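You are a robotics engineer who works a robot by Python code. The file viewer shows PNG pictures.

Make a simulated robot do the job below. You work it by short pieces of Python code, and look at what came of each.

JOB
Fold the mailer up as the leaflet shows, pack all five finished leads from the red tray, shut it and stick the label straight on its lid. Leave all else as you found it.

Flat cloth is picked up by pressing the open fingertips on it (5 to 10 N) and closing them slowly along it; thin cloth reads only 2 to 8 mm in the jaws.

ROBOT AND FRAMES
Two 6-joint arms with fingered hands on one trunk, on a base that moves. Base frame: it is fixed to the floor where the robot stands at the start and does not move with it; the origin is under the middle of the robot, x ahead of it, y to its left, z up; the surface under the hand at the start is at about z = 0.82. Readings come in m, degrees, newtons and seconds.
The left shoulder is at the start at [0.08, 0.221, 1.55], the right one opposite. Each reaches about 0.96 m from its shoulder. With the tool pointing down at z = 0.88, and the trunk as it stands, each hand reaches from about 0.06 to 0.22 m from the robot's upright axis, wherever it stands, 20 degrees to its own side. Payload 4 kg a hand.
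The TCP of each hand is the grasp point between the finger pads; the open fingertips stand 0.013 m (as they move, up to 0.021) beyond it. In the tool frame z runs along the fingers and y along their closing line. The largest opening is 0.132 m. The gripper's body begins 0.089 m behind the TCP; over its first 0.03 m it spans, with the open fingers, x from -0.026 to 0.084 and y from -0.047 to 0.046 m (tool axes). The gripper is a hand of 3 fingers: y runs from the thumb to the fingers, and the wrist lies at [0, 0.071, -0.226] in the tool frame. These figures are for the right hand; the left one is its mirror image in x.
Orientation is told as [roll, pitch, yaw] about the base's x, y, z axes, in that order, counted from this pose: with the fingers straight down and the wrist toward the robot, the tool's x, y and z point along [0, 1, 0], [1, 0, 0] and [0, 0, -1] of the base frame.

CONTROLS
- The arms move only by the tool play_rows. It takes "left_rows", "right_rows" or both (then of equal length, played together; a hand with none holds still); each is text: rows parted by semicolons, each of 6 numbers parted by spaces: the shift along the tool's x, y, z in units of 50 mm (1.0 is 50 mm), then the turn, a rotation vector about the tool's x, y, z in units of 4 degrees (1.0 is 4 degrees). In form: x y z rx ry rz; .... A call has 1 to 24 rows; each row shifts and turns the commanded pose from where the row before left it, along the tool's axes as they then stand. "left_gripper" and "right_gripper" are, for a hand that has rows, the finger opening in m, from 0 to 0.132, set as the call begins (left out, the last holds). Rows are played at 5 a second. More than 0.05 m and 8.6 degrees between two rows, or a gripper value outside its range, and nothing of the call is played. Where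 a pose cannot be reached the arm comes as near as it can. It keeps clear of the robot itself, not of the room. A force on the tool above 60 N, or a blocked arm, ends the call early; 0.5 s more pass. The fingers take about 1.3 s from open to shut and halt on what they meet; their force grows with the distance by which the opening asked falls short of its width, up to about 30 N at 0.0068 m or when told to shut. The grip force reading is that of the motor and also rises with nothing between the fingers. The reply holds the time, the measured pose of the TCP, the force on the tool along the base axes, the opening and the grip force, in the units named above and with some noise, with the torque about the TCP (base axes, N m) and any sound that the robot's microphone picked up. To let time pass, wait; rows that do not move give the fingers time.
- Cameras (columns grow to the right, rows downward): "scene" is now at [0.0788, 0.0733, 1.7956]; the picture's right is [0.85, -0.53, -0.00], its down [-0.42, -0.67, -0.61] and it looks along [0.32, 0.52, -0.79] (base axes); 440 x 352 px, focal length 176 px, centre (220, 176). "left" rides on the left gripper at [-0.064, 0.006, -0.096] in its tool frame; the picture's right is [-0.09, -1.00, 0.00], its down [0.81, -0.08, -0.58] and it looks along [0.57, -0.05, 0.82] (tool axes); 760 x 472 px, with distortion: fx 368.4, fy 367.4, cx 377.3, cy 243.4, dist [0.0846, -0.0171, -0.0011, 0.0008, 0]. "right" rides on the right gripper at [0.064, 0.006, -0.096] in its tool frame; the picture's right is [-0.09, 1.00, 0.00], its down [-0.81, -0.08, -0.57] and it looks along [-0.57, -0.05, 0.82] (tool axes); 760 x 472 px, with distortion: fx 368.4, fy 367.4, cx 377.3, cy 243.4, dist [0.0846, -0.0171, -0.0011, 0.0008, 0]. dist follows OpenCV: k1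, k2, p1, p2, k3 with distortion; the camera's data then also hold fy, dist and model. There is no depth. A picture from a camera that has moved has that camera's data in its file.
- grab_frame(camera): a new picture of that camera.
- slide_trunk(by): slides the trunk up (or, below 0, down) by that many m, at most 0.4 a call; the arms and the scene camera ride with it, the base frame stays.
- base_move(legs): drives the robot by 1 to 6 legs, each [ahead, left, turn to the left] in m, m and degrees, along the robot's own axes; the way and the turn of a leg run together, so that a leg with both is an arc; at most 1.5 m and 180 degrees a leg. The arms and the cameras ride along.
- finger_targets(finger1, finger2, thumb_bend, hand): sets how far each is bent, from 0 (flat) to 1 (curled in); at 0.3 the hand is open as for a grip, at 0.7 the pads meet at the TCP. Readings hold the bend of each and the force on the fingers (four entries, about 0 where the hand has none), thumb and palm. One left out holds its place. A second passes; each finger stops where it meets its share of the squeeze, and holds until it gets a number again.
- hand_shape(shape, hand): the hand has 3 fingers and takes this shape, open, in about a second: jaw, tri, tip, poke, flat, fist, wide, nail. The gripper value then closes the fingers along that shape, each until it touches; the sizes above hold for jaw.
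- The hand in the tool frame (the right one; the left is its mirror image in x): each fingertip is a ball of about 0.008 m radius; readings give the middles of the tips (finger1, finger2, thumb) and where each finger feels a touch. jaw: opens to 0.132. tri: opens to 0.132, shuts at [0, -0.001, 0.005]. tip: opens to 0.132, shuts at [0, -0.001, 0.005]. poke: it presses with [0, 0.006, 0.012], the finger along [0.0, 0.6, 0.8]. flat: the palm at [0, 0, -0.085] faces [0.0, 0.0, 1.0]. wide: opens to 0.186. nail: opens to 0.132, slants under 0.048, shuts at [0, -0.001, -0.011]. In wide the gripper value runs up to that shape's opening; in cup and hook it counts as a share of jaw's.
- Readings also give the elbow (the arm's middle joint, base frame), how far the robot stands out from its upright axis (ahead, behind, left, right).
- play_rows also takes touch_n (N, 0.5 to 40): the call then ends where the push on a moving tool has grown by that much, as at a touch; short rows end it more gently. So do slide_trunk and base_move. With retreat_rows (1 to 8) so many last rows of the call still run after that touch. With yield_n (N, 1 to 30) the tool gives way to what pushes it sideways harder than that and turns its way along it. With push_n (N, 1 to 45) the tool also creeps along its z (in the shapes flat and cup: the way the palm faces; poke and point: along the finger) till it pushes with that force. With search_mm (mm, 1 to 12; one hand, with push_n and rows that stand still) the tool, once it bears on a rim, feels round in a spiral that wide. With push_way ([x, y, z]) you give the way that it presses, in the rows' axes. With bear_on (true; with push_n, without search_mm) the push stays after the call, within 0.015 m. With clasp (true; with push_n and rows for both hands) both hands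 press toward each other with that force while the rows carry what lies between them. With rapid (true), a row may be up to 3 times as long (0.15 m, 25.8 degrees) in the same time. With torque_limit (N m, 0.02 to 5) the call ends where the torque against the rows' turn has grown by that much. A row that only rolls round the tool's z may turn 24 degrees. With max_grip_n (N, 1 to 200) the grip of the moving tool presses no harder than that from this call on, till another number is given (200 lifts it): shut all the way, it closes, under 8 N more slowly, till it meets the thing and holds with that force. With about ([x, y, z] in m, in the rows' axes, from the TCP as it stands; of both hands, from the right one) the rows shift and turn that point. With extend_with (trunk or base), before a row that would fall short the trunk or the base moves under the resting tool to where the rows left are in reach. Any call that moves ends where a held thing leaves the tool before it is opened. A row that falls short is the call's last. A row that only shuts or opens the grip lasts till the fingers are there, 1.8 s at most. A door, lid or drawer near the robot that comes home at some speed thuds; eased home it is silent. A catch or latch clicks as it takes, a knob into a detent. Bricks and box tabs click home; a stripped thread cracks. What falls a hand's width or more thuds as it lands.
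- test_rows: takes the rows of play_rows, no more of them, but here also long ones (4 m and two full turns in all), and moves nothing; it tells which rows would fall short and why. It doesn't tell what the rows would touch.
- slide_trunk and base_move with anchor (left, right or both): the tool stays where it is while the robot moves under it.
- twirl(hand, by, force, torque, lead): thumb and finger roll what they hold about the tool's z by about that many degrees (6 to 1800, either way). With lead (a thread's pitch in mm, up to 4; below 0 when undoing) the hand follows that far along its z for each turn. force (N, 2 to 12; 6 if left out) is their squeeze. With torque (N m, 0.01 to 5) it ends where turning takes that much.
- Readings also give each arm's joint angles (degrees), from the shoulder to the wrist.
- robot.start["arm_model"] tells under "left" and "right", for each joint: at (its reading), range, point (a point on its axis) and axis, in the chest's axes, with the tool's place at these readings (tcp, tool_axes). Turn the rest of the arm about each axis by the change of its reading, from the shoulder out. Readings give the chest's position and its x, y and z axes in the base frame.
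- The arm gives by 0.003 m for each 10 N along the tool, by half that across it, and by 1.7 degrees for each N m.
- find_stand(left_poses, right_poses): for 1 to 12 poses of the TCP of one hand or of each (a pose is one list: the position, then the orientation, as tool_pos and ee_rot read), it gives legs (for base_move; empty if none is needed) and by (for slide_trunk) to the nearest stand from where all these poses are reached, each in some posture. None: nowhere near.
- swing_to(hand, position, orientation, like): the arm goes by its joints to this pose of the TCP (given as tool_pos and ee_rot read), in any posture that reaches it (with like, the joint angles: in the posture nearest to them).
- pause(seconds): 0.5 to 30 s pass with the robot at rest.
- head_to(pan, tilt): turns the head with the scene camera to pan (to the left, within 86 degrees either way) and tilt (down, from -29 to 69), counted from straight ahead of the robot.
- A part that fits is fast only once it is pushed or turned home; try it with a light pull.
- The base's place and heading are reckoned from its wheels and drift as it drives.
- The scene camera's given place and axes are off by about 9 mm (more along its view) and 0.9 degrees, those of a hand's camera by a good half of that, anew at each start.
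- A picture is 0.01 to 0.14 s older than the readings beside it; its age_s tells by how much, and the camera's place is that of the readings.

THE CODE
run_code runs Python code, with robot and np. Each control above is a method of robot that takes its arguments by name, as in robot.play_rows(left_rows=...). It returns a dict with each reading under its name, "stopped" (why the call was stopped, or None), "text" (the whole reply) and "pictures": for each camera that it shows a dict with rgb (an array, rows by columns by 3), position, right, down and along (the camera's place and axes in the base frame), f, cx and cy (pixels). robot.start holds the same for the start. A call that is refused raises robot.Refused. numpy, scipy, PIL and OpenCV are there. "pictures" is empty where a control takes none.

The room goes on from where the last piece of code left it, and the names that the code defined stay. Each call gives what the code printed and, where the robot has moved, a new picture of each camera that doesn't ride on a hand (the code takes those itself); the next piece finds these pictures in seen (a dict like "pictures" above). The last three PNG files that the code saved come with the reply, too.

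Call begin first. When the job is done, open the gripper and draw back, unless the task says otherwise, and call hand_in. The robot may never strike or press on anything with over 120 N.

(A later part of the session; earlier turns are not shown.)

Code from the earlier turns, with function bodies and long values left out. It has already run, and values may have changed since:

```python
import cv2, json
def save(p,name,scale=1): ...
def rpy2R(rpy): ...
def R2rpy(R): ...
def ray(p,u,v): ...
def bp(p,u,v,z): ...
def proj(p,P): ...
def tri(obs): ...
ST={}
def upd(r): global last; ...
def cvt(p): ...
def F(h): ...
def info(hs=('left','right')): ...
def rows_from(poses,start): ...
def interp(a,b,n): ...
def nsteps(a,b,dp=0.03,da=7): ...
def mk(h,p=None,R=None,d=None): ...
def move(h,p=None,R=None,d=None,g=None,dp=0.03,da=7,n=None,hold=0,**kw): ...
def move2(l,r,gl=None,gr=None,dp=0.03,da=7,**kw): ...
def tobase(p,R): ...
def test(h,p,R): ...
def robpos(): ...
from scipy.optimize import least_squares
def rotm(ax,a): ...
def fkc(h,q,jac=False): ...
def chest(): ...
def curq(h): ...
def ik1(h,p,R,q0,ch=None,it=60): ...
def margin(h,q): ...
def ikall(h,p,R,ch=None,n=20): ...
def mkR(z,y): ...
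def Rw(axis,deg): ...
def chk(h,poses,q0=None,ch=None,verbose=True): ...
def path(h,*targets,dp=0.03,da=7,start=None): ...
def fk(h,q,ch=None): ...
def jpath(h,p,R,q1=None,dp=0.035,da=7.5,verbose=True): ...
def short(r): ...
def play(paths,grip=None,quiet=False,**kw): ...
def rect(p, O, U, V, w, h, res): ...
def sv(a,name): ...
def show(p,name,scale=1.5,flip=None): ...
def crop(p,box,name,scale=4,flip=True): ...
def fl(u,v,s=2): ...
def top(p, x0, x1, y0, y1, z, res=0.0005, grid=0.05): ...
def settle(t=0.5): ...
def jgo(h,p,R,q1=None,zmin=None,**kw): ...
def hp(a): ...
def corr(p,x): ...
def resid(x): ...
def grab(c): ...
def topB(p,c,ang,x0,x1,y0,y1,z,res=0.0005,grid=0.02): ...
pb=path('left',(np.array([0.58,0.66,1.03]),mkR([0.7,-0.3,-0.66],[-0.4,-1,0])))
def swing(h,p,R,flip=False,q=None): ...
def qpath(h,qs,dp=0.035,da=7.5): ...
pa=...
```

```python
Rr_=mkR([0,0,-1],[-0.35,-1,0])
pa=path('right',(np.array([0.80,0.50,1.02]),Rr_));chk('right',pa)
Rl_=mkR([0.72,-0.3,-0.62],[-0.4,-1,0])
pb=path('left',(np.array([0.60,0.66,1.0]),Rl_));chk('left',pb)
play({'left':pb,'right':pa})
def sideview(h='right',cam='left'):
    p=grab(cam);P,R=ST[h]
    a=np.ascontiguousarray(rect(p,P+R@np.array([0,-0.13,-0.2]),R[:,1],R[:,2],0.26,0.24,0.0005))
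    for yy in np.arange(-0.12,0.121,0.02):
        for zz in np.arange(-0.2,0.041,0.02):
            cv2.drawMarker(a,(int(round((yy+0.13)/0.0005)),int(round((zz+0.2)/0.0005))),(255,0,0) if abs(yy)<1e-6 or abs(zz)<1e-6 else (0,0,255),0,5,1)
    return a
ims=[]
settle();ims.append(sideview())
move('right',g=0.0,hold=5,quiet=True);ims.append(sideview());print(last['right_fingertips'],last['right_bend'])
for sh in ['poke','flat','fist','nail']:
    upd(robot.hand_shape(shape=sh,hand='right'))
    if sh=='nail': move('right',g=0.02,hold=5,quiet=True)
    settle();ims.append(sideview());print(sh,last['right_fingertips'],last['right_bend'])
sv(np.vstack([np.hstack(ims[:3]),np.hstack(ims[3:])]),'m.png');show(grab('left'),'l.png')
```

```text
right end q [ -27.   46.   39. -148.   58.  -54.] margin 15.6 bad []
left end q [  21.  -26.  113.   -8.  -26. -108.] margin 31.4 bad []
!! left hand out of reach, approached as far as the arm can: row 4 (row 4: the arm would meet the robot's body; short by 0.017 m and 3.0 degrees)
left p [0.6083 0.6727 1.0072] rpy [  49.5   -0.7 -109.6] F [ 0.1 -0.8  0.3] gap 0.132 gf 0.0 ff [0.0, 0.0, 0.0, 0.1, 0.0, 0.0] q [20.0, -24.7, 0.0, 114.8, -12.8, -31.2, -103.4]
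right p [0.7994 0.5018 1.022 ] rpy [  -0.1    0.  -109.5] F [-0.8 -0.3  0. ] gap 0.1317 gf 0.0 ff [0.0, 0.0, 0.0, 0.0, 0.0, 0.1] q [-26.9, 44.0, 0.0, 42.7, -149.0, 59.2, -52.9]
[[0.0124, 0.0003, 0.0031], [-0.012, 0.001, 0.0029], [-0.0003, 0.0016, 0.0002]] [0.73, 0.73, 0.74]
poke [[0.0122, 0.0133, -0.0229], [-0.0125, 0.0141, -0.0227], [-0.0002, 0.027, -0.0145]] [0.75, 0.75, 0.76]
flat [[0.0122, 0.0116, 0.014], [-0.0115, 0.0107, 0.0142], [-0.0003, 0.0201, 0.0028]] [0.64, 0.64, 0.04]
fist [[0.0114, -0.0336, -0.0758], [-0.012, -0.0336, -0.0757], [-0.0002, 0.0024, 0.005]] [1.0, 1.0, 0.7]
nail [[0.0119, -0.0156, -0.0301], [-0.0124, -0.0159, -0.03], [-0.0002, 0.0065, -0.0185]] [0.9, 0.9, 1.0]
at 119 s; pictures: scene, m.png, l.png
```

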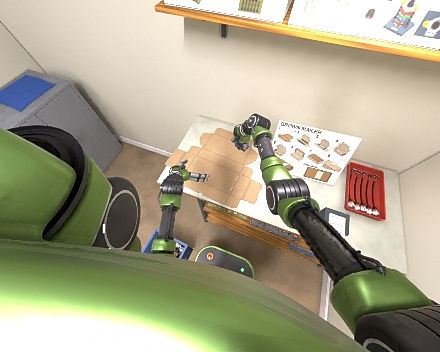

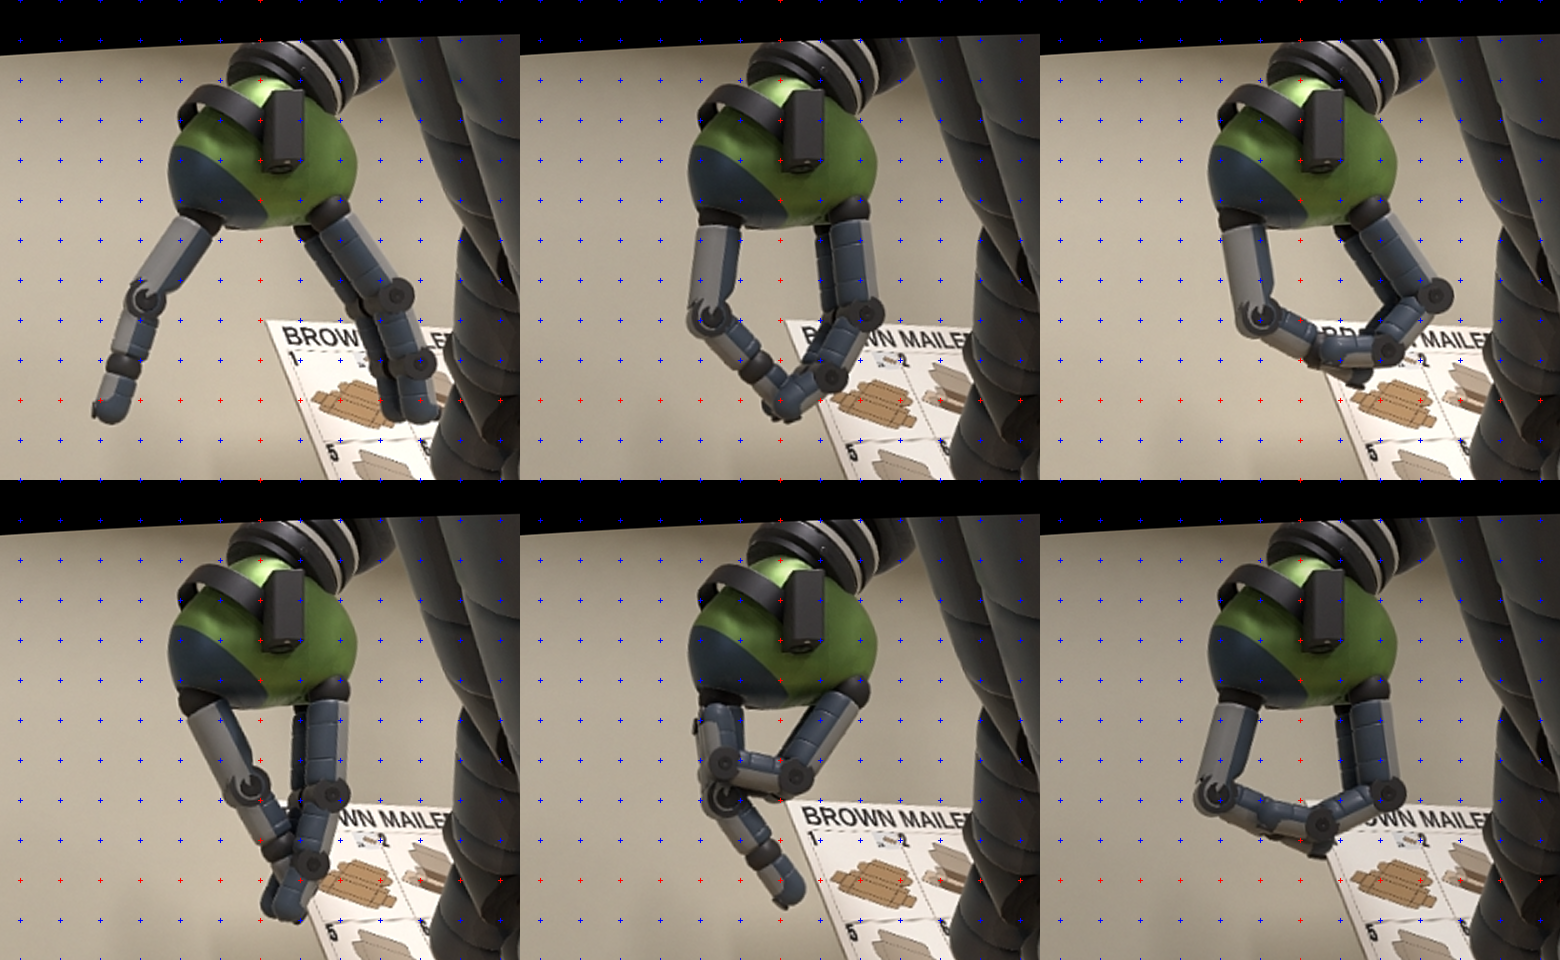

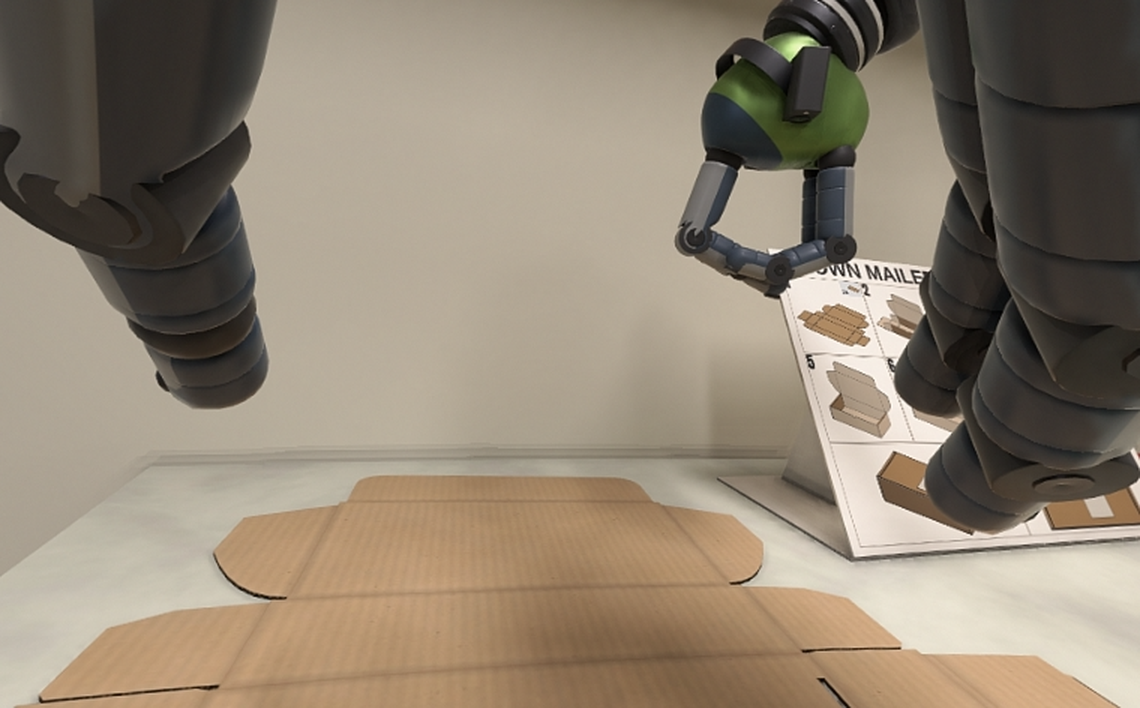

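```python
def shape(h,s): 
    r=upd(robot.hand_shape(shape=s,hand=h));short(r);return r
def tips(h): return np.array(last[h+'_fingertips'])
shape('right','jaw');settle(1.0);print(tips('right'),last['right_bend'],last['right_finger forces'])
ims=[sideview()]
move('right',g=0.05,hold=5,quiet=True);ims.append(sideview());print(tips('right'),last['right_bend'])
move('right',g=0.015,hold=5,quiet=True);ims.append(sideview());print(tips('right'),last['right_bend'])
move('right',g=0.132,hold=5,quiet=True)
shape('right','nail');move('right',g=0.03,hold=6,quiet=True);ims.append(sideview());print('nail',tips('right'),last['right_bend'])
shape('right','jaw');settle(0.5)
shape('right','flat');settle(1);ims.append(sideview());print('flat',tips('right'),last['right_bend'])
shape('right','jaw');settle(0.5)
shape('right','poke');settle(1);ims.append(sideview());print('poke',tips('right'),last['right_bend'])
shape('right','jaw');settle(0.5);print(tips('right'))
sv(np.vstack([np.hstack(ims[:3]),np.hstack(ims[3:])]),'m.png')
```

```text
[[ 0.0118  0.074   0.0041]
 [-0.0123  0.0745  0.0049]
 [ 0.0002 -0.0745  0.0036]] [0.3, 0.3, 0.29] [0.1, 0.1, 0.0, 0.0, 0.1, 0.0]
[[ 0.0123  0.0333  0.0048]
 [-0.0121  0.0317  0.0057]
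 [ 0.0004 -0.0348  0.0041]] [0.55, 0.55, 0.55]
[[ 0.0121  0.0144  0.0048]
 [-0.012   0.0159  0.0051]
 [-0.0001 -0.0151  0.0037]] [0.66, 0.66, 0.66]
nail [[ 0.0119  0.0232 -0.0115]
 [-0.0121  0.0223 -0.011 ]
 [-0.0001 -0.0236 -0.0121]] [0.66, 0.66, 0.48]
flat [[ 0.0111  0.0261  0.0164]
 [-0.0123  0.0261  0.0155]
 [ 0.0003  0.0232  0.0012]] [0.55, 0.55, 0.0]
poke [[ 0.0119  0.0136 -0.0208]
 [-0.0118  0.0133 -0.0208]
 [ 0.0001  0.0256 -0.0133]] [0.74, 0.75, 0.74]
[[ 0.0126  0.074   0.0047]
 [-0.0115  0.074   0.0054]
 [-0.0001 -0.0743  0.0043]]
at 143 s; pictures: scene, m.png
```

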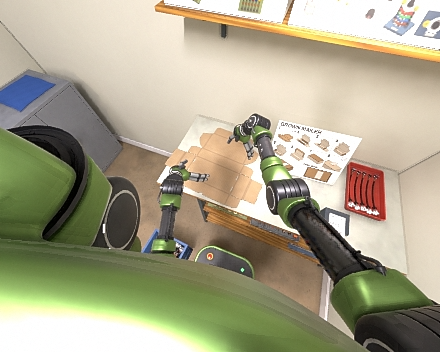

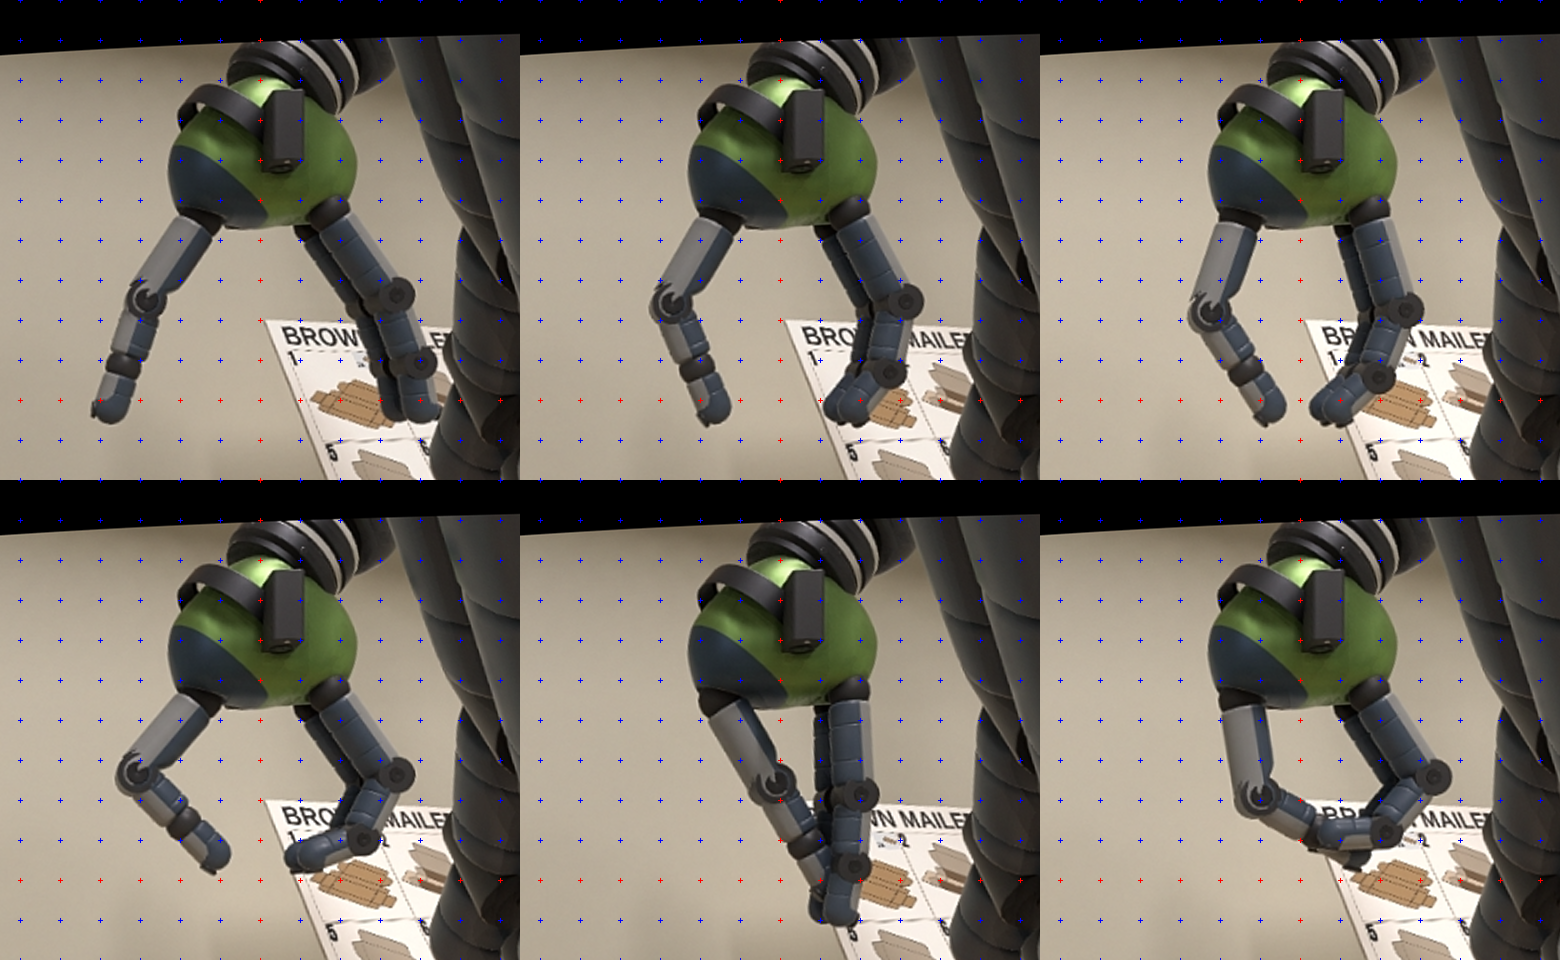

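```python
def chx(dz=0,dx=0,dy=0,dyaw=0):
    cp,cR=chest();return cp+np.array([dx,dy,dz]),Rw([0,0,1],dyaw)@cR
def best(h,p,R,ch,flip=None):
    s=ikall(h,p,R,ch,n=10)
    if flip is not None: s=[x for x in s if (x[4]>0)==flip]
    return [x.round(0).astype(int).tolist() for x in s]
print(chest()[0])
for dz in [-0.1,-0.18,-0.26]:
    ch=chx(dz);print('dz',dz)
    print(' R hold0',best('right',[0.707,0.56,0.835],mkR([0,0,-1],[0,-1,0]),ch))
    print(' R hold1',best('right',[0.65,0.53,0.835],mkR([0,0,-1],[0,-1,0]),ch))
    print(' R hold1 +90',best('right',[0.65,0.53,0.835],mkR([0,0,-1],[0,1,0]),ch))
    print(' L a',best('left',[0.51,0.68,0.80],rpy2R([0,-45,0]),ch))
    print(' L b',best('left',[0.61,0.68,0.88],rpy2R([0,-35,0]),ch))
```

```text
[0.1385 0.3686 1.5497]
dz -0.1
 R hold0 [[-35, 44, 27, -139, 53, -75], [-35, 44, 27, 41, -53, 105]]
 R hold1 [[-36, 26, 59, -144, 64, -64], [-36, 26, 59, 36, -64, 116]]
 R hold1 +90 []
 L a [[26, -25, 107, 2, -78, -27]]
 L b [[16, -6, 108, -1, -107, -16]]
dz -0.18
 R hold0 [[-35, 37, 53, -146, 69, -61], [-35, 37, 53, 34, -69, 119]]
 R hold1 [[-36, 25, 74, -147, 75, -56], [-36, 25, 74, 33, -75, 124]]
 R hold1 +90 [[-46, 45, 39, -29, -113, -48]]
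 L a [[26, -27, 122, 2, -90, -26]]
 L b []
dz -0.26
 R hold0 [[-35, 38, 66, -148, 80, -54], [-35, 38, 66, 32, -80, 126]]
 R hold1 [[-36, 27, 84, -148, 86, -49], [-36, 27, 84, 32, -86, 131]]
 R hold1 +90 []
 L a [[26, -26, 134, 2, -104, -26]]
 L b []
at 143 s; pictures: none, as the robot has not moved
```

```python
for dz in [-0.05,-0.1,-0.15]:
    ch=chx(dz);print('dz',dz)
    print(' L hold0',best('left',[0.707,0.69,0.835],mkR([0,0,-1],[0,1,0]),ch,False),best('left',[0.707,0.69,0.835],mkR([0,0,-1],[0,-1,0]),ch,False))
    print(' L hold1',best('left',[0.65,0.66,0.835],mkR([0,0,-1],[0,1,0]),ch,False),best('left',[0.65,0.66,0.835],mkR([0,0,-1],[0,-1,0]),ch,False))
    for yaw in [0,20]:
        print(' R a',yaw,best('right',[0.51,0.52,0.80],rpy2R([0,-45,yaw]),ch))
        print(' R b',yaw,best('right',[0.61,0.52,0.88],rpy2R([0,-45,yaw]),ch))
print(curq('right'),curq('left'))
```

```text
dz -0.05
 L hold0 [[19, 26, 49, 37, -91, 66]] [[3, 20, 59, -41, -79, -86]]
 L hold1 [[18, 14, 68, 38, -95, 71]] [[0, 10, 74, -40, -85, -86]]
 R a 0 [[-63, 9, 66, -5, -73, 65]]
 R b 0 [[-52, 15, 72, -4, -84, 53]]
 R a 20 [[-60, 4, 72, -3, -72, 41]]
 R b 20 [[-49, 10, 78, -2, -84, 29]]
dz -0.1
 L hold0 [[19, 24, 63, 38, -99, 73]] [[3, 18, 70, -40, -87, -92]]
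 L hold1 [[18, 12, 79, 39, -102, 77]] [[0, 9, 84, -40, -92, -92]]
 R a 0 [[-63, 7, 78, -5, -82, 64]]
 R b 0 [[-52, 14, 82, -4, -92, 52]]
 R a 20 [[-60, 2, 83, -3, -81, 41]]
 R b 20 [[-49, 10, 87, -2, -92, 29]]
dz -0.15
 L hold0 [[19, 23, 72, 39, -106, 78]] [[3, 18, 80, -40, -93, -98]]
 L hold1 [[18, 12, 87, 40, -109, 82]] [[0, 9, 92, -40, -98, -97]]
 R a 0 [[-63, 6, 87, -4, -91, 64]]
 R b 0 [[-52, 14, 89, -4, -101, 52]]
 R a 20 [[-60, 1, 93, -3, -90, 40]]
 R b 20 [[-49, 10, 94, -2, -101, 29]]
[ -27.    44.1   42.5 -148.9   59.1  -53.1] [  20.   -24.6  114.7  -12.8  -31.3 -103.3]
at 143 s; pictures: none, as the robot has not moved
```

```python
pa=qpath('right',[[-25,8,103,-149,50,-53],[-20,5,108,-90,25,-30],[-20,5,108,-90,-25,-10],[-25,3,105,-10,-45,45],[-35,-2,105,-4,-80,45]])
chk('right',pa)
r=play({'right':pa})
RHL=mkR([0,0,-1],[0,1,0])
s=[x for x in ikall('left',[0.707,0.69,0.95],RHL) if x[4]<0];print(s)
pb=jpath('left',[0.707,0.69,0.95],RHL,q1=s[0])
```

```text
right n 49 min [0.6808 0.324  1.0245] max [0.8153 0.5057 1.3548]
right end q [-35.  -1. 104.  -4. -80.  45.] margin 15.3 bad []
right p [0.6829 0.3804 1.0393] rpy [ 24.9 -57.  -28.9] F [-0.2  0.4 -0.7] gap 0.1311 gf 0.1 ff [0.0, 0.1, 0.1, 0.0, 0.0, 0.0] q [-35.0, -1.6, 0.0, 104.1, -4.0, -79.3, 45.1]
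[array([  19.0133,   23.2765,   65.4048,   38.2566, -101.3048,   74.2718])]
left q1 [  19.   23.   65.   38. -101.   74.] n 31 min [0.6179 0.6676 0.9326] max [0.7536 0.7286 1.0058]
at 154 s; pictures: scene
```

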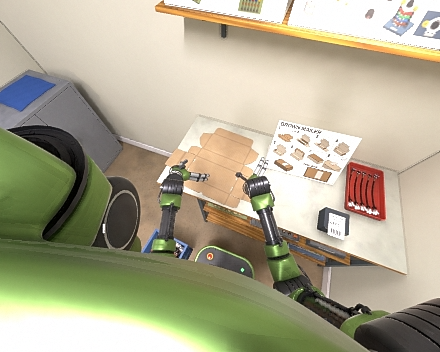

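```python
play({'left':pb},grip={'left':0.1})
r=upd(robot.slide_trunk(by=-0.07));short(r);info()
move('left',[0.707,0.68,0.85],RHL)
settle();print(F('left'))
r=move('left',d=[0,0,-0.025],dp=0.003,touch_n=2)
settle();info('left');print(tips('left'))
```

```text
left p [0.7056 0.694  0.9488] rpy [ 0.1 -0.2 90. ] F [-0.9  0.7 -0.6] gap 0.1008 gf 0.0 ff [0.1, 0.1, 0.0, 0.0, 0.0, 0.1] q [19.3, 22.1, 0.0, 67.5, 38.1, -102.0, 74.4]
left p [0.7058 0.6932 0.878 ] rpy [ 0.1 -0.2 89.8] F [ 0.4 -0.5 -0.5] gap 0.1008 gf 0.0 ff [0.1, 0.0, 0.0, 0.0, 0.1, 0.0] q [19.4, 22.2, 0.0, 67.3, 38.1, -102.0, 74.3]
right p [0.682  0.3807 0.9696] rpy [ 24.8 -57.  -28.9] F [0.3 0.3 0.5] gap 0.1311 gf 0.0 ff [0.0, 0.1, 0.0, 0.0, 0.0, 0.1] q [-35.1, -1.7, 0.0, 104.4, -4.1, -79.5, 45.3]
left p [0.7062 0.6808 0.8481] rpy [ 0.2 -0.2 89.8] F [ 0.2  0.3 -0.6] gap 0.1008 gf 0.0 ff [0.0, 0.0, 0.0, 0.0, 0.0, 0.1] q [17.9, 22.7, 0.0, 61.5, 37.8, -97.1, 72.2]
[ 1.1681 -0.6447  0.    ]
!! stopped in row 7 (left hand): the force on the tool changed by as much as was asked; the commanded pose now lies on the row's line, as far along as the tool got
left p [0.7079 0.6811 0.837 ] rpy [ 0.1 -0.3 89.8] F [ 0.7  0.1 -0.2] gap 0.1007 gf 0.0 ff [0.1, 0.0, 0.0, 0.1, 0.1, 0.1] q [17.9, 23.4, 0.0, 58.5, 37.6, -95.1, 70.7]
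STOPPED: stopped in row 7 (left hand): the force on the tool changed by as much as was asked; the commanded pose now lies on the row's line, as far along as the tool got
left p [0.7069 0.6806 0.8377] rpy [ 0.1 -0.2 89.8] F [-0.6  0.1  1. ] gap 0.1008 gf 0.0 ff [0.7, 0.0, 0.0, 0.1, 0.0, 0.0] q [18.0, 23.3, 0.0, 58.5, 37.6, -95.1, 70.6]
[[-0.0119  0.0579  0.0053]
 [ 0.0117  0.0583  0.005 ]
 [-0.0001 -0.059   0.0044]]
at 166 s; pictures: scene
```

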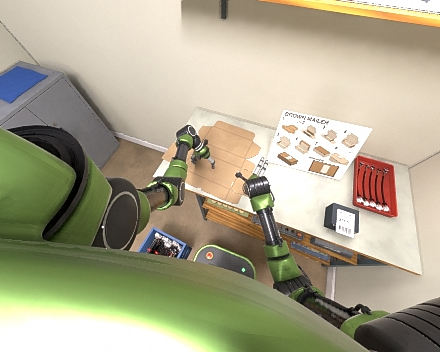

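```python
ZT=0.8225;ZB=0.824
r=move('left',hold=4,push_n=7)
r=move('left',p=[0.641,0.651,ST['left'][0][2]],R=Rw([0,0,1],4.8)@ST['left'][1],dp=0.008,hold=2,push_n=7)
print(r['text'][:900])
settle();info('left')
pl=grab('left');show(pl,'l.png',flip=False)
```

```text
left p [0.7066 0.6812 0.8361] rpy [-0.2 -0.3 90.1] F [-0.2 -0.9  6.8] gap 0.0998 gf 0.0 ff [0.9, 5.0, 0.1, 0.1, 0.8, 0.0] q [17.9, 23.3, 0.0, 58.3, 37.5, -94.6, 70.6]
left p [0.6431 0.6502 0.8366] rpy [-0.4 -0.4 94.8] F [3.  0.5 8.2] gap 0.099 gf 0.0 ff [2.1, 5.0, 0.1, 0.1, 0.1, 0.0] q [17.0, 9.6, 0.0, 77.9, 38.8, -95.6, 78.4]
t: 170.5
left_tool_pos: [0.4404, 0.8015, 0.8366]
left_ee_rot: [-0.4, -0.4, 110.7]
left_ft_force: [2.7, 1.3, 8.2]
left_mean force: [2.17, 1.27, 7.57]
left_moment: [0.4, 0.18, -0.14]
left_finger_gap: 0.099
left_gripper_force: 0.0
left_shape: jaw
left_bend: [0.4, 0.4, 0.4]
left_finger forces: [2.1, 5.0, 0.1, 0.1, 0.1, 0.0]
left_fingertips: [[-0.0118, 0.0576, 0.0054], [0.0117, 0.057, 0.0053], [-0.0001, -0.059, 0.0044]]
left_touch: [[-0.0098, 0.0607, 0.0137], [0.0133, 0.0606, 0.0142], -]
left_joint angles: [17.0, 9.6, 0.0, 77.9, 38.8, -95.6, 78.4]
left_elbow: [0.1288, 0.6806, 1.1134]
right_tool_pos: [0.5512, 0.5527, 0.9702]
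right_ee_rot: [24.9, -56.8, -13.1]
right_ft_force: [-0.1, -0.5, -0.6]
right_mean force: [0.04, 0.05, -0.13]
right_moment: [-0.02, 0.01, 0.03]
right_finger_gap: 0.1311
right_gripper_force: 0.0
right_shape: jaw
right_bend: [0.3, 0.3, 0.3]
right_finger forces: [0.0, 0.0, 0.0,
left p [0.6429 0.6497 0.8366] rpy [-0.5 -0.6 94.6] F [ 2.  -0.5  7.5] gap 0.0986 gf 0.0 ff [0.0, 7.9, 0.0, 0.0, 0.0, 0.0] q [16.9, 9.5, 0.0, 78.0, 38.7, -95.6, 78.4]
at 171 s; pictures: scene, l.png
```

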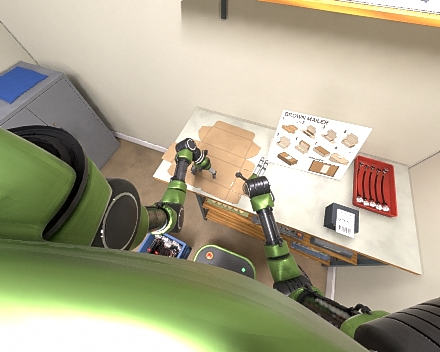

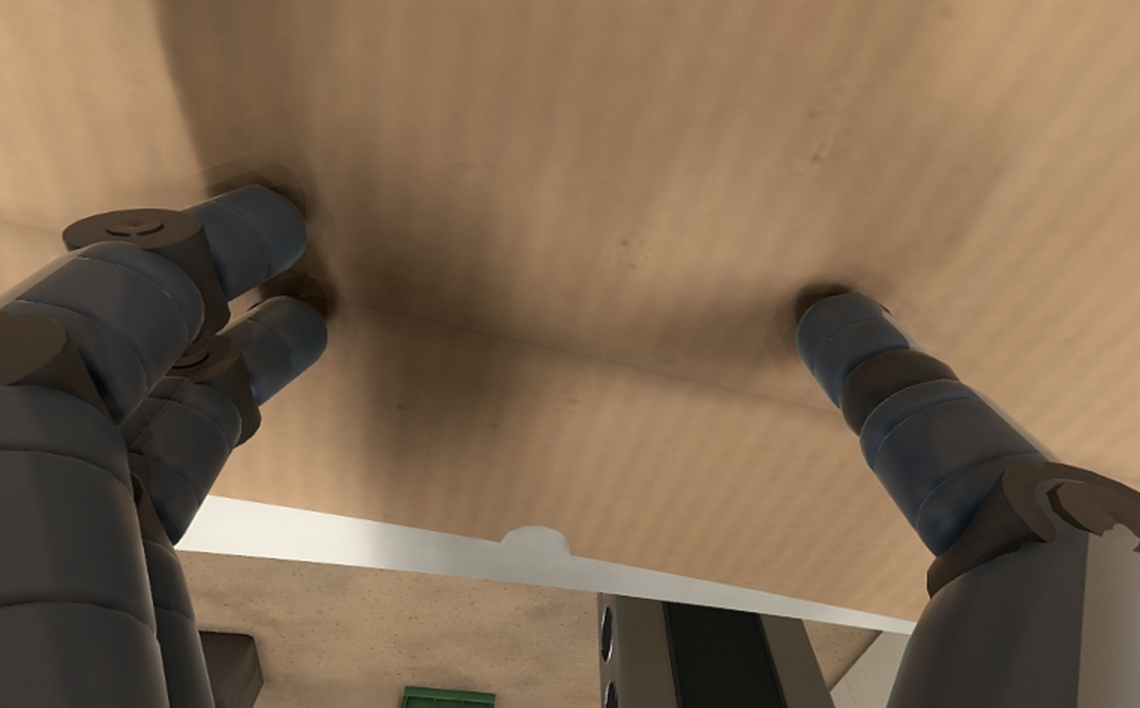

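```python
def text(r,keys):
    for l in r['text'].split('\n'):
        if any(k in l for k in keys): print(l)
move('left',d=[0,0,0.015],quiet=True)
move('left',[0.707,0.6606,0.85],Rw([1,0,0],0.5)@RHL,g=0.132,hold=3,quiet=True)
move('left',d=[0,0,-0.02],dp=0.003,touch_n=2,quiet=True)
r=move('left',hold=4,push_n=8);text(r,['left_touch','left_mom'])
r=move('left',d=[-0.02,-0.008,0],R=Rw([0,0,1],1.6)@ST['left'][1],dp=0.006,hold=2,push_n=8);text(r,['left_touch','left_mom','left_mean'])
pl=grab('left');show(pl,'l.png',flip=False)
```

```text
!! stopped in row 7 (left hand): the force on the tool changed by as much as was asked; the commanded pose now lies on the row's line, as far along as the tool got
left p [0.7077 0.6598 0.8357] rpy [ 0.1 -0.3 89.7] F [-1.5 -1.2  7.5] gap 0.1323 gf 0.0 ff [1.9, 1.5, 0.0, 0.1, 4.5, 0.0] q [15.6, 22.5, 0.0, 59.3, 37.9, -93.7, 72.3]
left_moment: [-0.09, -0.03, -0.03]
left_touch: [[-0.0117, 0.0739, 0.0126], [0.0114, 0.0737, 0.0121], [0.0002, -0.0756, 0.0108]]
left p [0.6897 0.6526 0.8344] rpy [-0.5 -0.3 91.8] F [2.5 2.1 7.2] gap 0.132 gf 0.1 ff [1.1, 1.4, 0.1, 0.1, 5.1, 0.0] q [15.5, 18.0, 0.0, 66.0, 38.5, -93.8, 75.1]
left_mean force: [2.03, 1.37, 7.31]
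left_moment: [-0.19, -0.1, 0.05]
left_touch: [[-0.011, 0.0742, 0.0115], [0.0113, 0.0744, 0.0122], [-0.0003, -0.0746, 0.0106]]
at 179 s; pictures: scene, l.png
```

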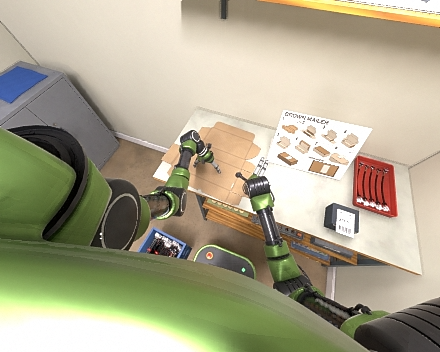

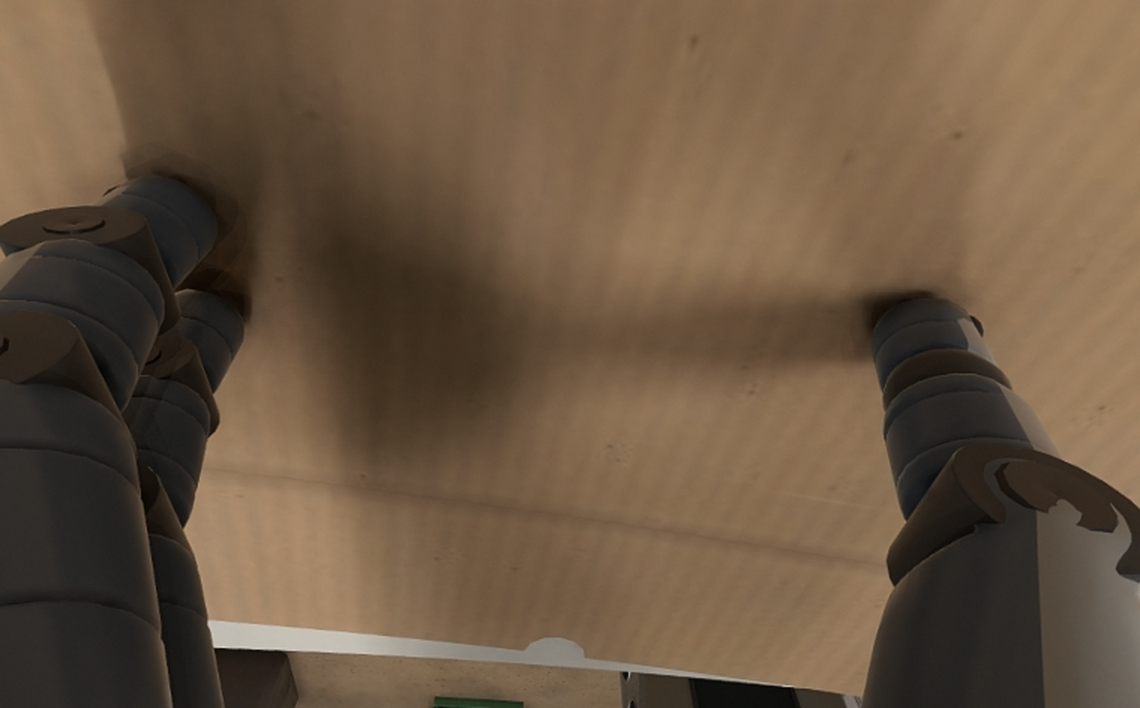

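```python
r=move('left',p=[0.643,0.631,ST['left'][0][2]],R=Rw([0,0,1],2.8)@ST['left'][1],dp=0.007,hold=2,push_n=8)
r=move('left',hold=4,push_n=14,bear_on=True)
# wireframe model (mm). box frame: x to the back, y to the left, z up, origin floor centre at mid thickness
BOX=dict(x=0.640,y=0.600,a=0.0,front=0,back=0,lid=0,tuck=0,eFL=0,eFR=0,eBL=0,eBR=0,sL=0,sR=0,pL=0,pR=0,iL=0,iR=0,dL=0,dR=0)
def HT(pt,ax,deg):
    R=rotm(np.array(ax,float),np.radians(deg));T=np.eye(4);T[:3,:3]=R;pt=np.array(pt,float)/1000;T[:3,3]=pt-R@pt;return T
def frames(B):
    T=np.eye(4);T[:3,:3]=Rw([0,0,1],B['a']);T[:3,3]=[B['x'],B['y'],B.get('z',ZT+0.0008)]
    Fm={'floor':T}
    Fm['front']=T@HT([-76.5,0,0],[0,1,0],B['front']);Fm['back']=T@HT([76.5,0,0],[0,-1,0],B['back'])
    Fm['lid']=Fm['back']@HT([149.5,0,0],[0,-1,0],B['lid']);Fm['tuck']=Fm['lid']@HT([298.5,0,0],[0,-1,0],B['tuck'])
    for S,s in (('L',1),('R',-1)):
        Fm['eF'+S]=Fm['front']@HT([0,154*s,0],[s,0,0],B['eF'+S]);Fm['eB'+S]=Fm['back']@HT([0,154*s,0],[s,0,0],B['eB'+S])
        Fm['s'+S]=T@HT([0,156.5*s,0],[s,0,0],B['s'+S]);Fm['p'+S]=Fm['s'+S]@HT([0,230*s,0],[s,0,0],B['p'+S]);Fm['i'+S]=Fm['p'+S]@HT([0,236*s,0],[s,0,0],B['i'+S])
        Fm['d'+S]=Fm['lid']@HT([0,147*s,0],[s,0,0],B['d'+S])
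    return Fm
POLY={'floor':[[(-76.5,-156.5),(76.5,-156.5),(76.5,156.5),(-76.5,156.5)]],
'front':[[(-76.5,-154),(-148.5,-154),(-148.5,-10),(-141,-7),(-138.5,0),(-141,7),(-148.5,10),(-148.5,154),(-76.5,154)]],
'back':[[(76.5,-154),(149.5,-154),(149.5,154),(76.5,154)]],
'lid':[[(149.5,-147),(298.5,-147),(298.5,147),(149.5,147)]],
'tuck':[[(298.5,-141.5),(345,-141.5),(359,-136),(365,-122),(365,122),(359,136),(345,141.5),(298.5,141.5)]]}
for S,s in (('L',1),('R',-1)):
    for sx in (1,-1): POLY['floor'].append([(25*sx,148*s),(56*sx,148*s),(56*sx,153.5*s),(25*sx,153.5*s)])
    POLY['eF'+S]=[[(-79.5,154*s),(-79.5,222*s),(-83,226*s),(-131,226*s),(-143.5,200*s),(-146.5,154*s)]]
    POLY['eB'+S]=[[(79.5,154*s),(79.5,222*s),(83,226*s),(131,226*s),(143.5,200*s),(147,154*s)]]
    POLY['s'+S]=[[(-77.5,156.5*s),(77.5,156.5*s),(77.5,230*s),(-77.5,230*s)]]
    POLY['p'+S]=[[(-73.5,230*s),(73.5,230*s),(73.5,236*s),(-73.5,236*s)]]
    POLY['i'+S]=[[(-73.5,236*s),(73.5,236*s),(70.5,307.5*s),(-70.5,307.5*s)]]
    POLY['d'+S]=[[(152,147*s),(156,163*s),(170,180*s),(195,199*s),(216,210*s),(269,210*s),(292,147*s)]]
def bpt(panel,x,y,z=0,B=None):
    return (frames(B or BOX)[panel]@np.array([x/1000,y/1000,z/1000,1]))[:3]
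def overlay(p,name,B=None,scale=2,flip=None,only=None,box=None):
    B=B or BOX;Fm=frames(B)
    a=cv2.resize(p['rgb'].astype(np.uint8),None,fx=scale,fy=scale,interpolation=cv2.INTER_CUBIC)
    for k,pls in POLY.items():
        if only and k not in only: continue
        for pl in pls:
            P=np.array([(Fm[k]@np.array([x/1000,y/1000,0,1]))[:3] for x,y in pl])
            for i in range(len(P)):
                seg=np.linspace(P[i],P[(i+1)%len(P)],max(2,int(np.linalg.norm(P[i]-P[(i+1)%len(P)])/0.003)))
                c=seg-p['position'];z=c@p['along']
                ok=(z>0.02)&(np.hypot(c@p['right'],c@p['down'])<1.6*z)
                if ok.sum()<1: continue
                for u,v in (proj(p,seg[ok])+0.5)*scale-0.5: cv2.circle(a,(int(round(u)),int(round(v))),1,(0,255,255),-1)
    if flip is None: flip=bool(p['down'][2]>0) if abs(p['along'][2])<0.95 else bool(p['down'][0]>0)
    if flip:a=a[::-1,::-1]
    if box: a=a[box[1]:box[3],box[0]:box[2]]
    sv(np.ascontiguousarray(a),name);return flip
RR0=rpy2R([0,-45,15])
jgo('right',[0.50,0.46,0.93],RR0,zmin=0.9)
upd(robot.finger_targets(hand='right',thumb_bend=0.65,finger1=0.3,finger2=0.3));settle();print(tips('right'))
pr=grab('right');print(overlay(pr,'r.png'));print(overlay(grab('left'),'l.png'))
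```

```text
left p [0.6431 0.6307 0.8344] rpy [-0.4 -0.4 94.4] F [2.3 1.2 9.5] gap 0.132 gf 0.0 ff [0.9, 1.3, 0.0, 0.0, 6.6, 0.1] q [14.4, 8.7, 0.0, 78.7, 39.0, -94.1, 80.2]
left p [0.6432 0.6296 0.8332] rpy [-0.4 -0.4 94.4] F [ 2.3  0.6 14.9] gap 0.132 gf 0.1 ff [1.9, 4.8, 0.1, 0.1, 7.7, 0.1] q [14.5, 8.8, 0.0, 78.3, 39.1, -94.0, 80.0]
right q1 [-57.  -6. 109.  -3. -99.  42.] n 6 min [0.5    0.3993 0.93  ] max [0.6535 0.46   0.9624]
right p [0.5012 0.4597 0.9291] rpy [ -0.  -45.1  15.1] F [-0.1  0.2 -0.4] gap 0.1311 gf 0.0 ff [0.0, 0.1, 0.0, 0.0, 0.0, 0.1] q [-57.6, -6.8, 0.0, 109.1, -3.5, -98.5, 42.1]
[[ 0.0126  0.074   0.0047]
 [-0.0115  0.074   0.0054]
 [-0.0001 -0.0186  0.0046]]
True
True
at 186 s; pictures: scene, r.png, l.png
```

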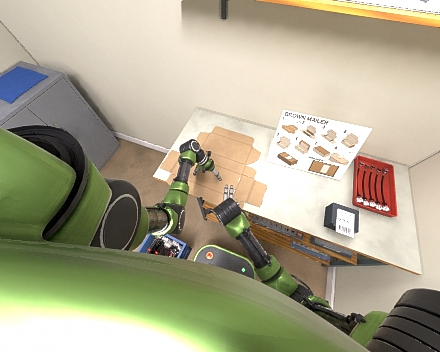

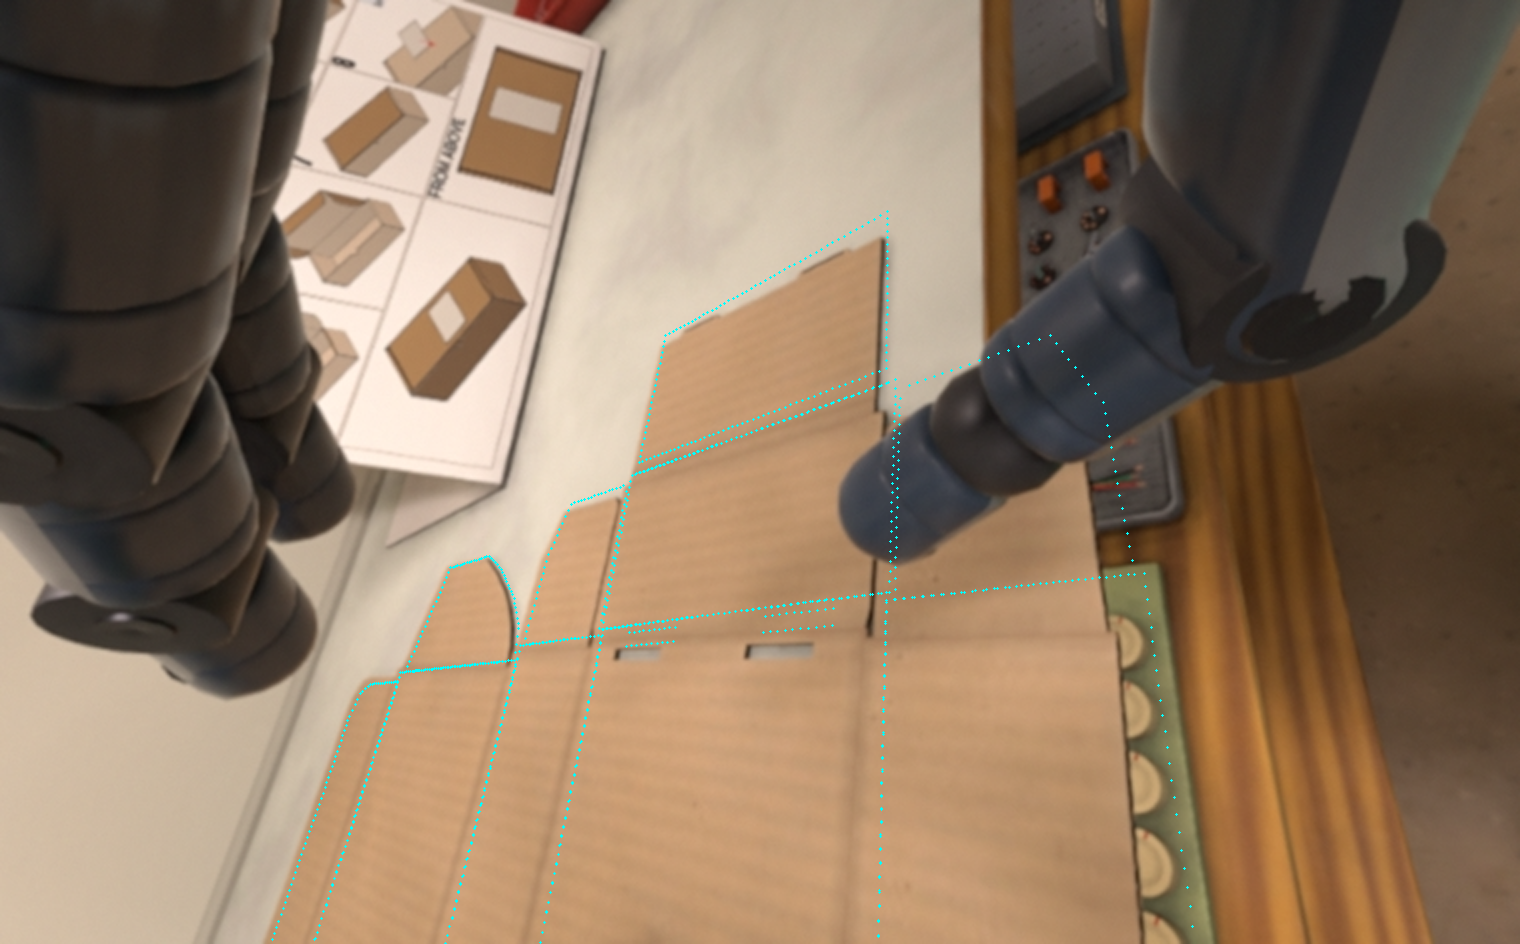

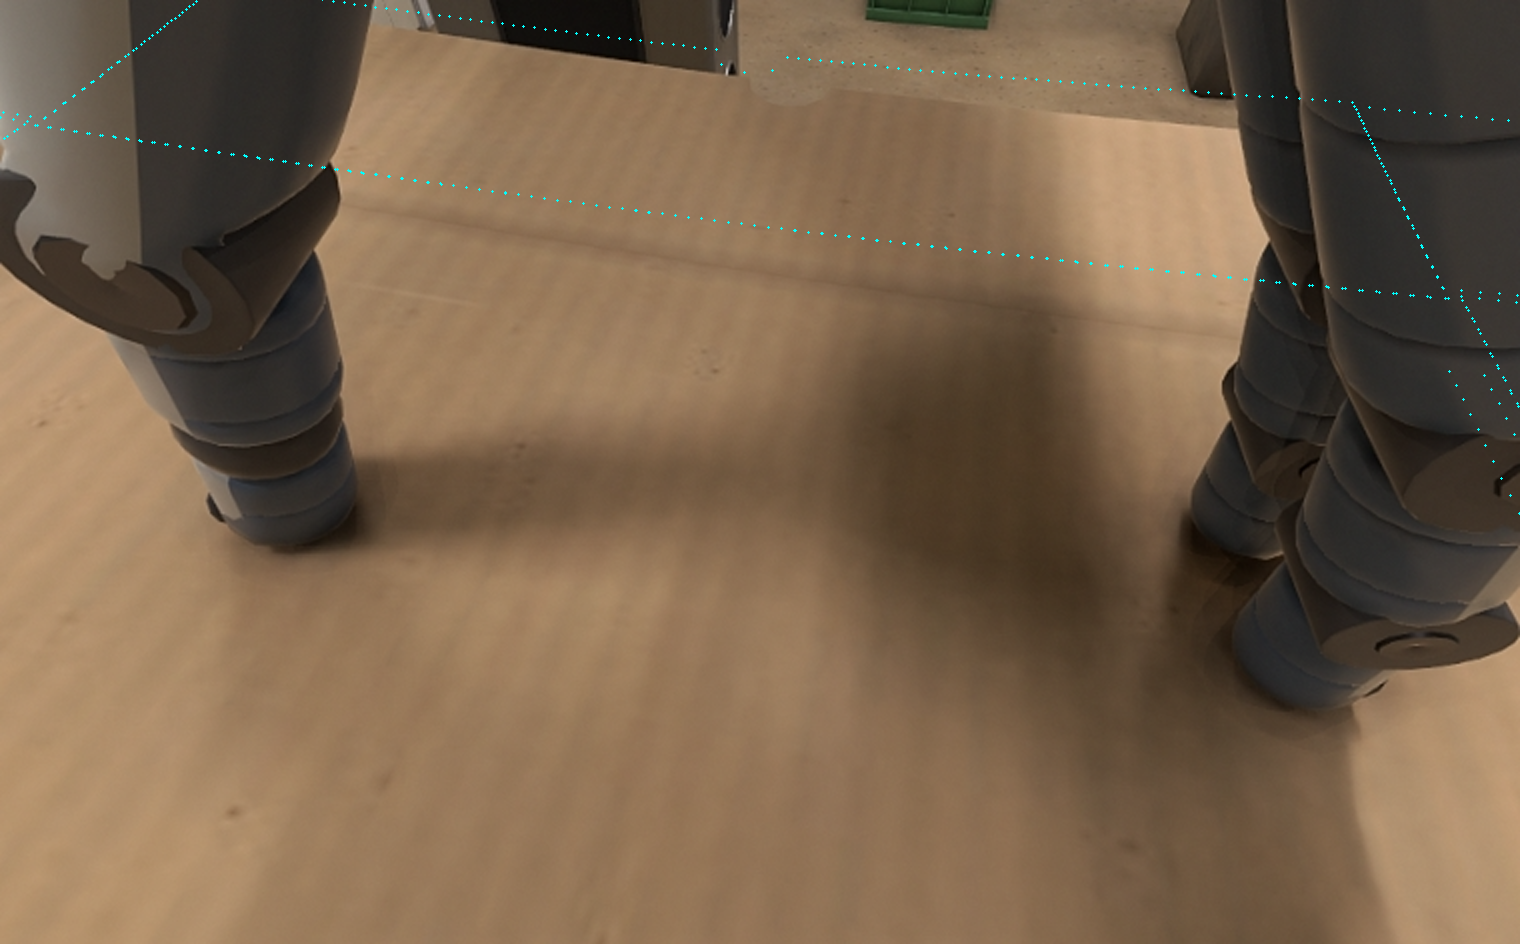

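```python
def px(u,v,flip=True,scale=2,W=760,Hh=472):
    if flip: u=W*scale-1-u; v=Hh*scale-1-v
    return np.array([(u+0.5)/scale-0.5,(v+0.5)/scale-0.5])
def fit(keys,pts,lines=(),B=None,apply=True):
    # pts: (pic,panel,x,y,uv); lines: (pic,panel,(x1,y1),(x2,y2),uv)
    B0=dict(B or BOX);sc=np.array([0.001 if k in 'xyz' else 1 for k in keys])
    def res(v):
        Bn=dict(B0);Bn.update({k:B0.get(k,ZT+0.0008)+v[i]*sc[i] for i,k in enumerate(keys)});Fm=frames(Bn);r=[]
        for p,pan,x,y,uv in pts: r+=list(proj(p,(Fm[pan]@np.array([x/1000,y/1000,0,1]))[:3])[0]-uv)
        for p,pan,a,b,uv in lines:
            A=(Fm[pan]@np.array([a[0]/1000,a[1]/1000,0,1]))[:3];Bb=(Fm[pan]@np.array([b[0]/1000,b[1]/1000,0,1]))[:3]
            o,d=ray(p,*uv);n=np.cross(A-o,Bb-o);r.append(p['f']*(n@d)/np.linalg.norm(n))
        return np.r_[r,v*0.005]
    s=least_squares(res,np.zeros(len(keys)),loss='soft_l1')
    out={k:round(float(B0.get(k,ZT+0.0008)+s.x[i]*sc[i]),4) for i,k in enumerate(keys)}
    print(out,'res',s.fun[:-len(keys)].round(1))
    if apply: BOX.update(out)
    return out
pl=grab('left')
fit(['x','y','a'],[(pr,'floor',-25,-153.5,px(748,645)),(pr,'floor',-56,-153.5,px(813,643)),(pr,'floor',56,-153.5,px(617,649)),(pr,'iR',-70.5,-307.5,px(884,240)),(pr,'front',-148.5,-154,px(1115,633)),(pr,'dR',216,-210,px(488,558)),(pl,'front',-138.5,0,px(790,105))])
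overlay(pr,'r.png',scale=1.5);print(bp(pr,*px(983,150),ZT),bp(pr,*px(985,330),ZT))
```

```text
{'x': 0.6531, 'y': 0.6084, 'a': -2.148} res [ 0.5  0.  -0.3 -0.2  0.6 -0.   0.8  1.8 -0.6 -1.8  1.6  0.2  1.6  0.1]
[0.5293 0.2885 0.8225] [0.5295 0.3633 0.8225]
at 186 s; pictures: r.png
```

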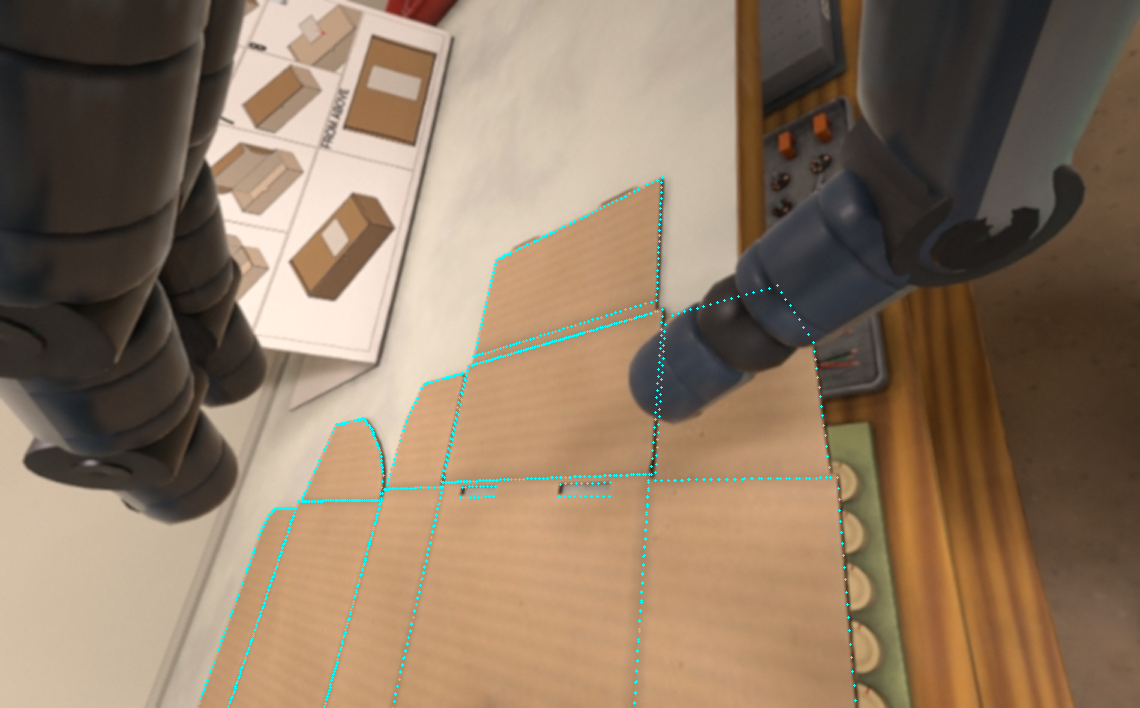

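```python
def tcp_for(P,R,tip): return np.array(P)-R@np.array(tip)
def WB(**kw): 
    B=dict(BOX);B.update(kw);return B
tp=tips('right')[2]
def fpose(th,rho=59,y=-110,off=-9.5,R=RR0): return (tcp_for(bpt('front',-76.5-rho,y,off,WB(front=th)),R,tp),R)
p0=fpose(-8)[0]
pa=path('right',(p0+[-0.045,0,0.09],RR0),(p0+[-0.045,0,0],RR0),dp=0.02);chk('right',pa)
play({'right':pa})
r=move('right',p0,RR0,dp=0.008,touch_n=4)
pr=grab('right');overlay(pr,'r.png',scale=1.5)
```

```text
right end q [-64.  -1.  85.  -4. -81.  50.] margin 17.3 bad []
right p [0.4816 0.5061 0.8224] rpy [ -0.1 -45.2  14.7] F [ 0.2  0.  -0.4] gap 0.0768 gf 0.1 ff [0.0, 0.0, 0.1, 0.0, 0.0, 0.0] q [-64.1, -1.3, 0.0, 85.5, -4.1, -80.9, 50.3]
right p [0.5226 0.5071 0.8207] rpy [ -0.1 -45.   15.3] F [ 0.6  0.2 -0.3] gap 0.0768 gf 0.0 ff [0.0, 0.1, 0.0, 0.1, 0.1, 0.0] q [-58.7, 2.0, 0.0, 81.6, -3.6, -80.0, 44.2]
at 191 s; pictures: scene, r.png
```

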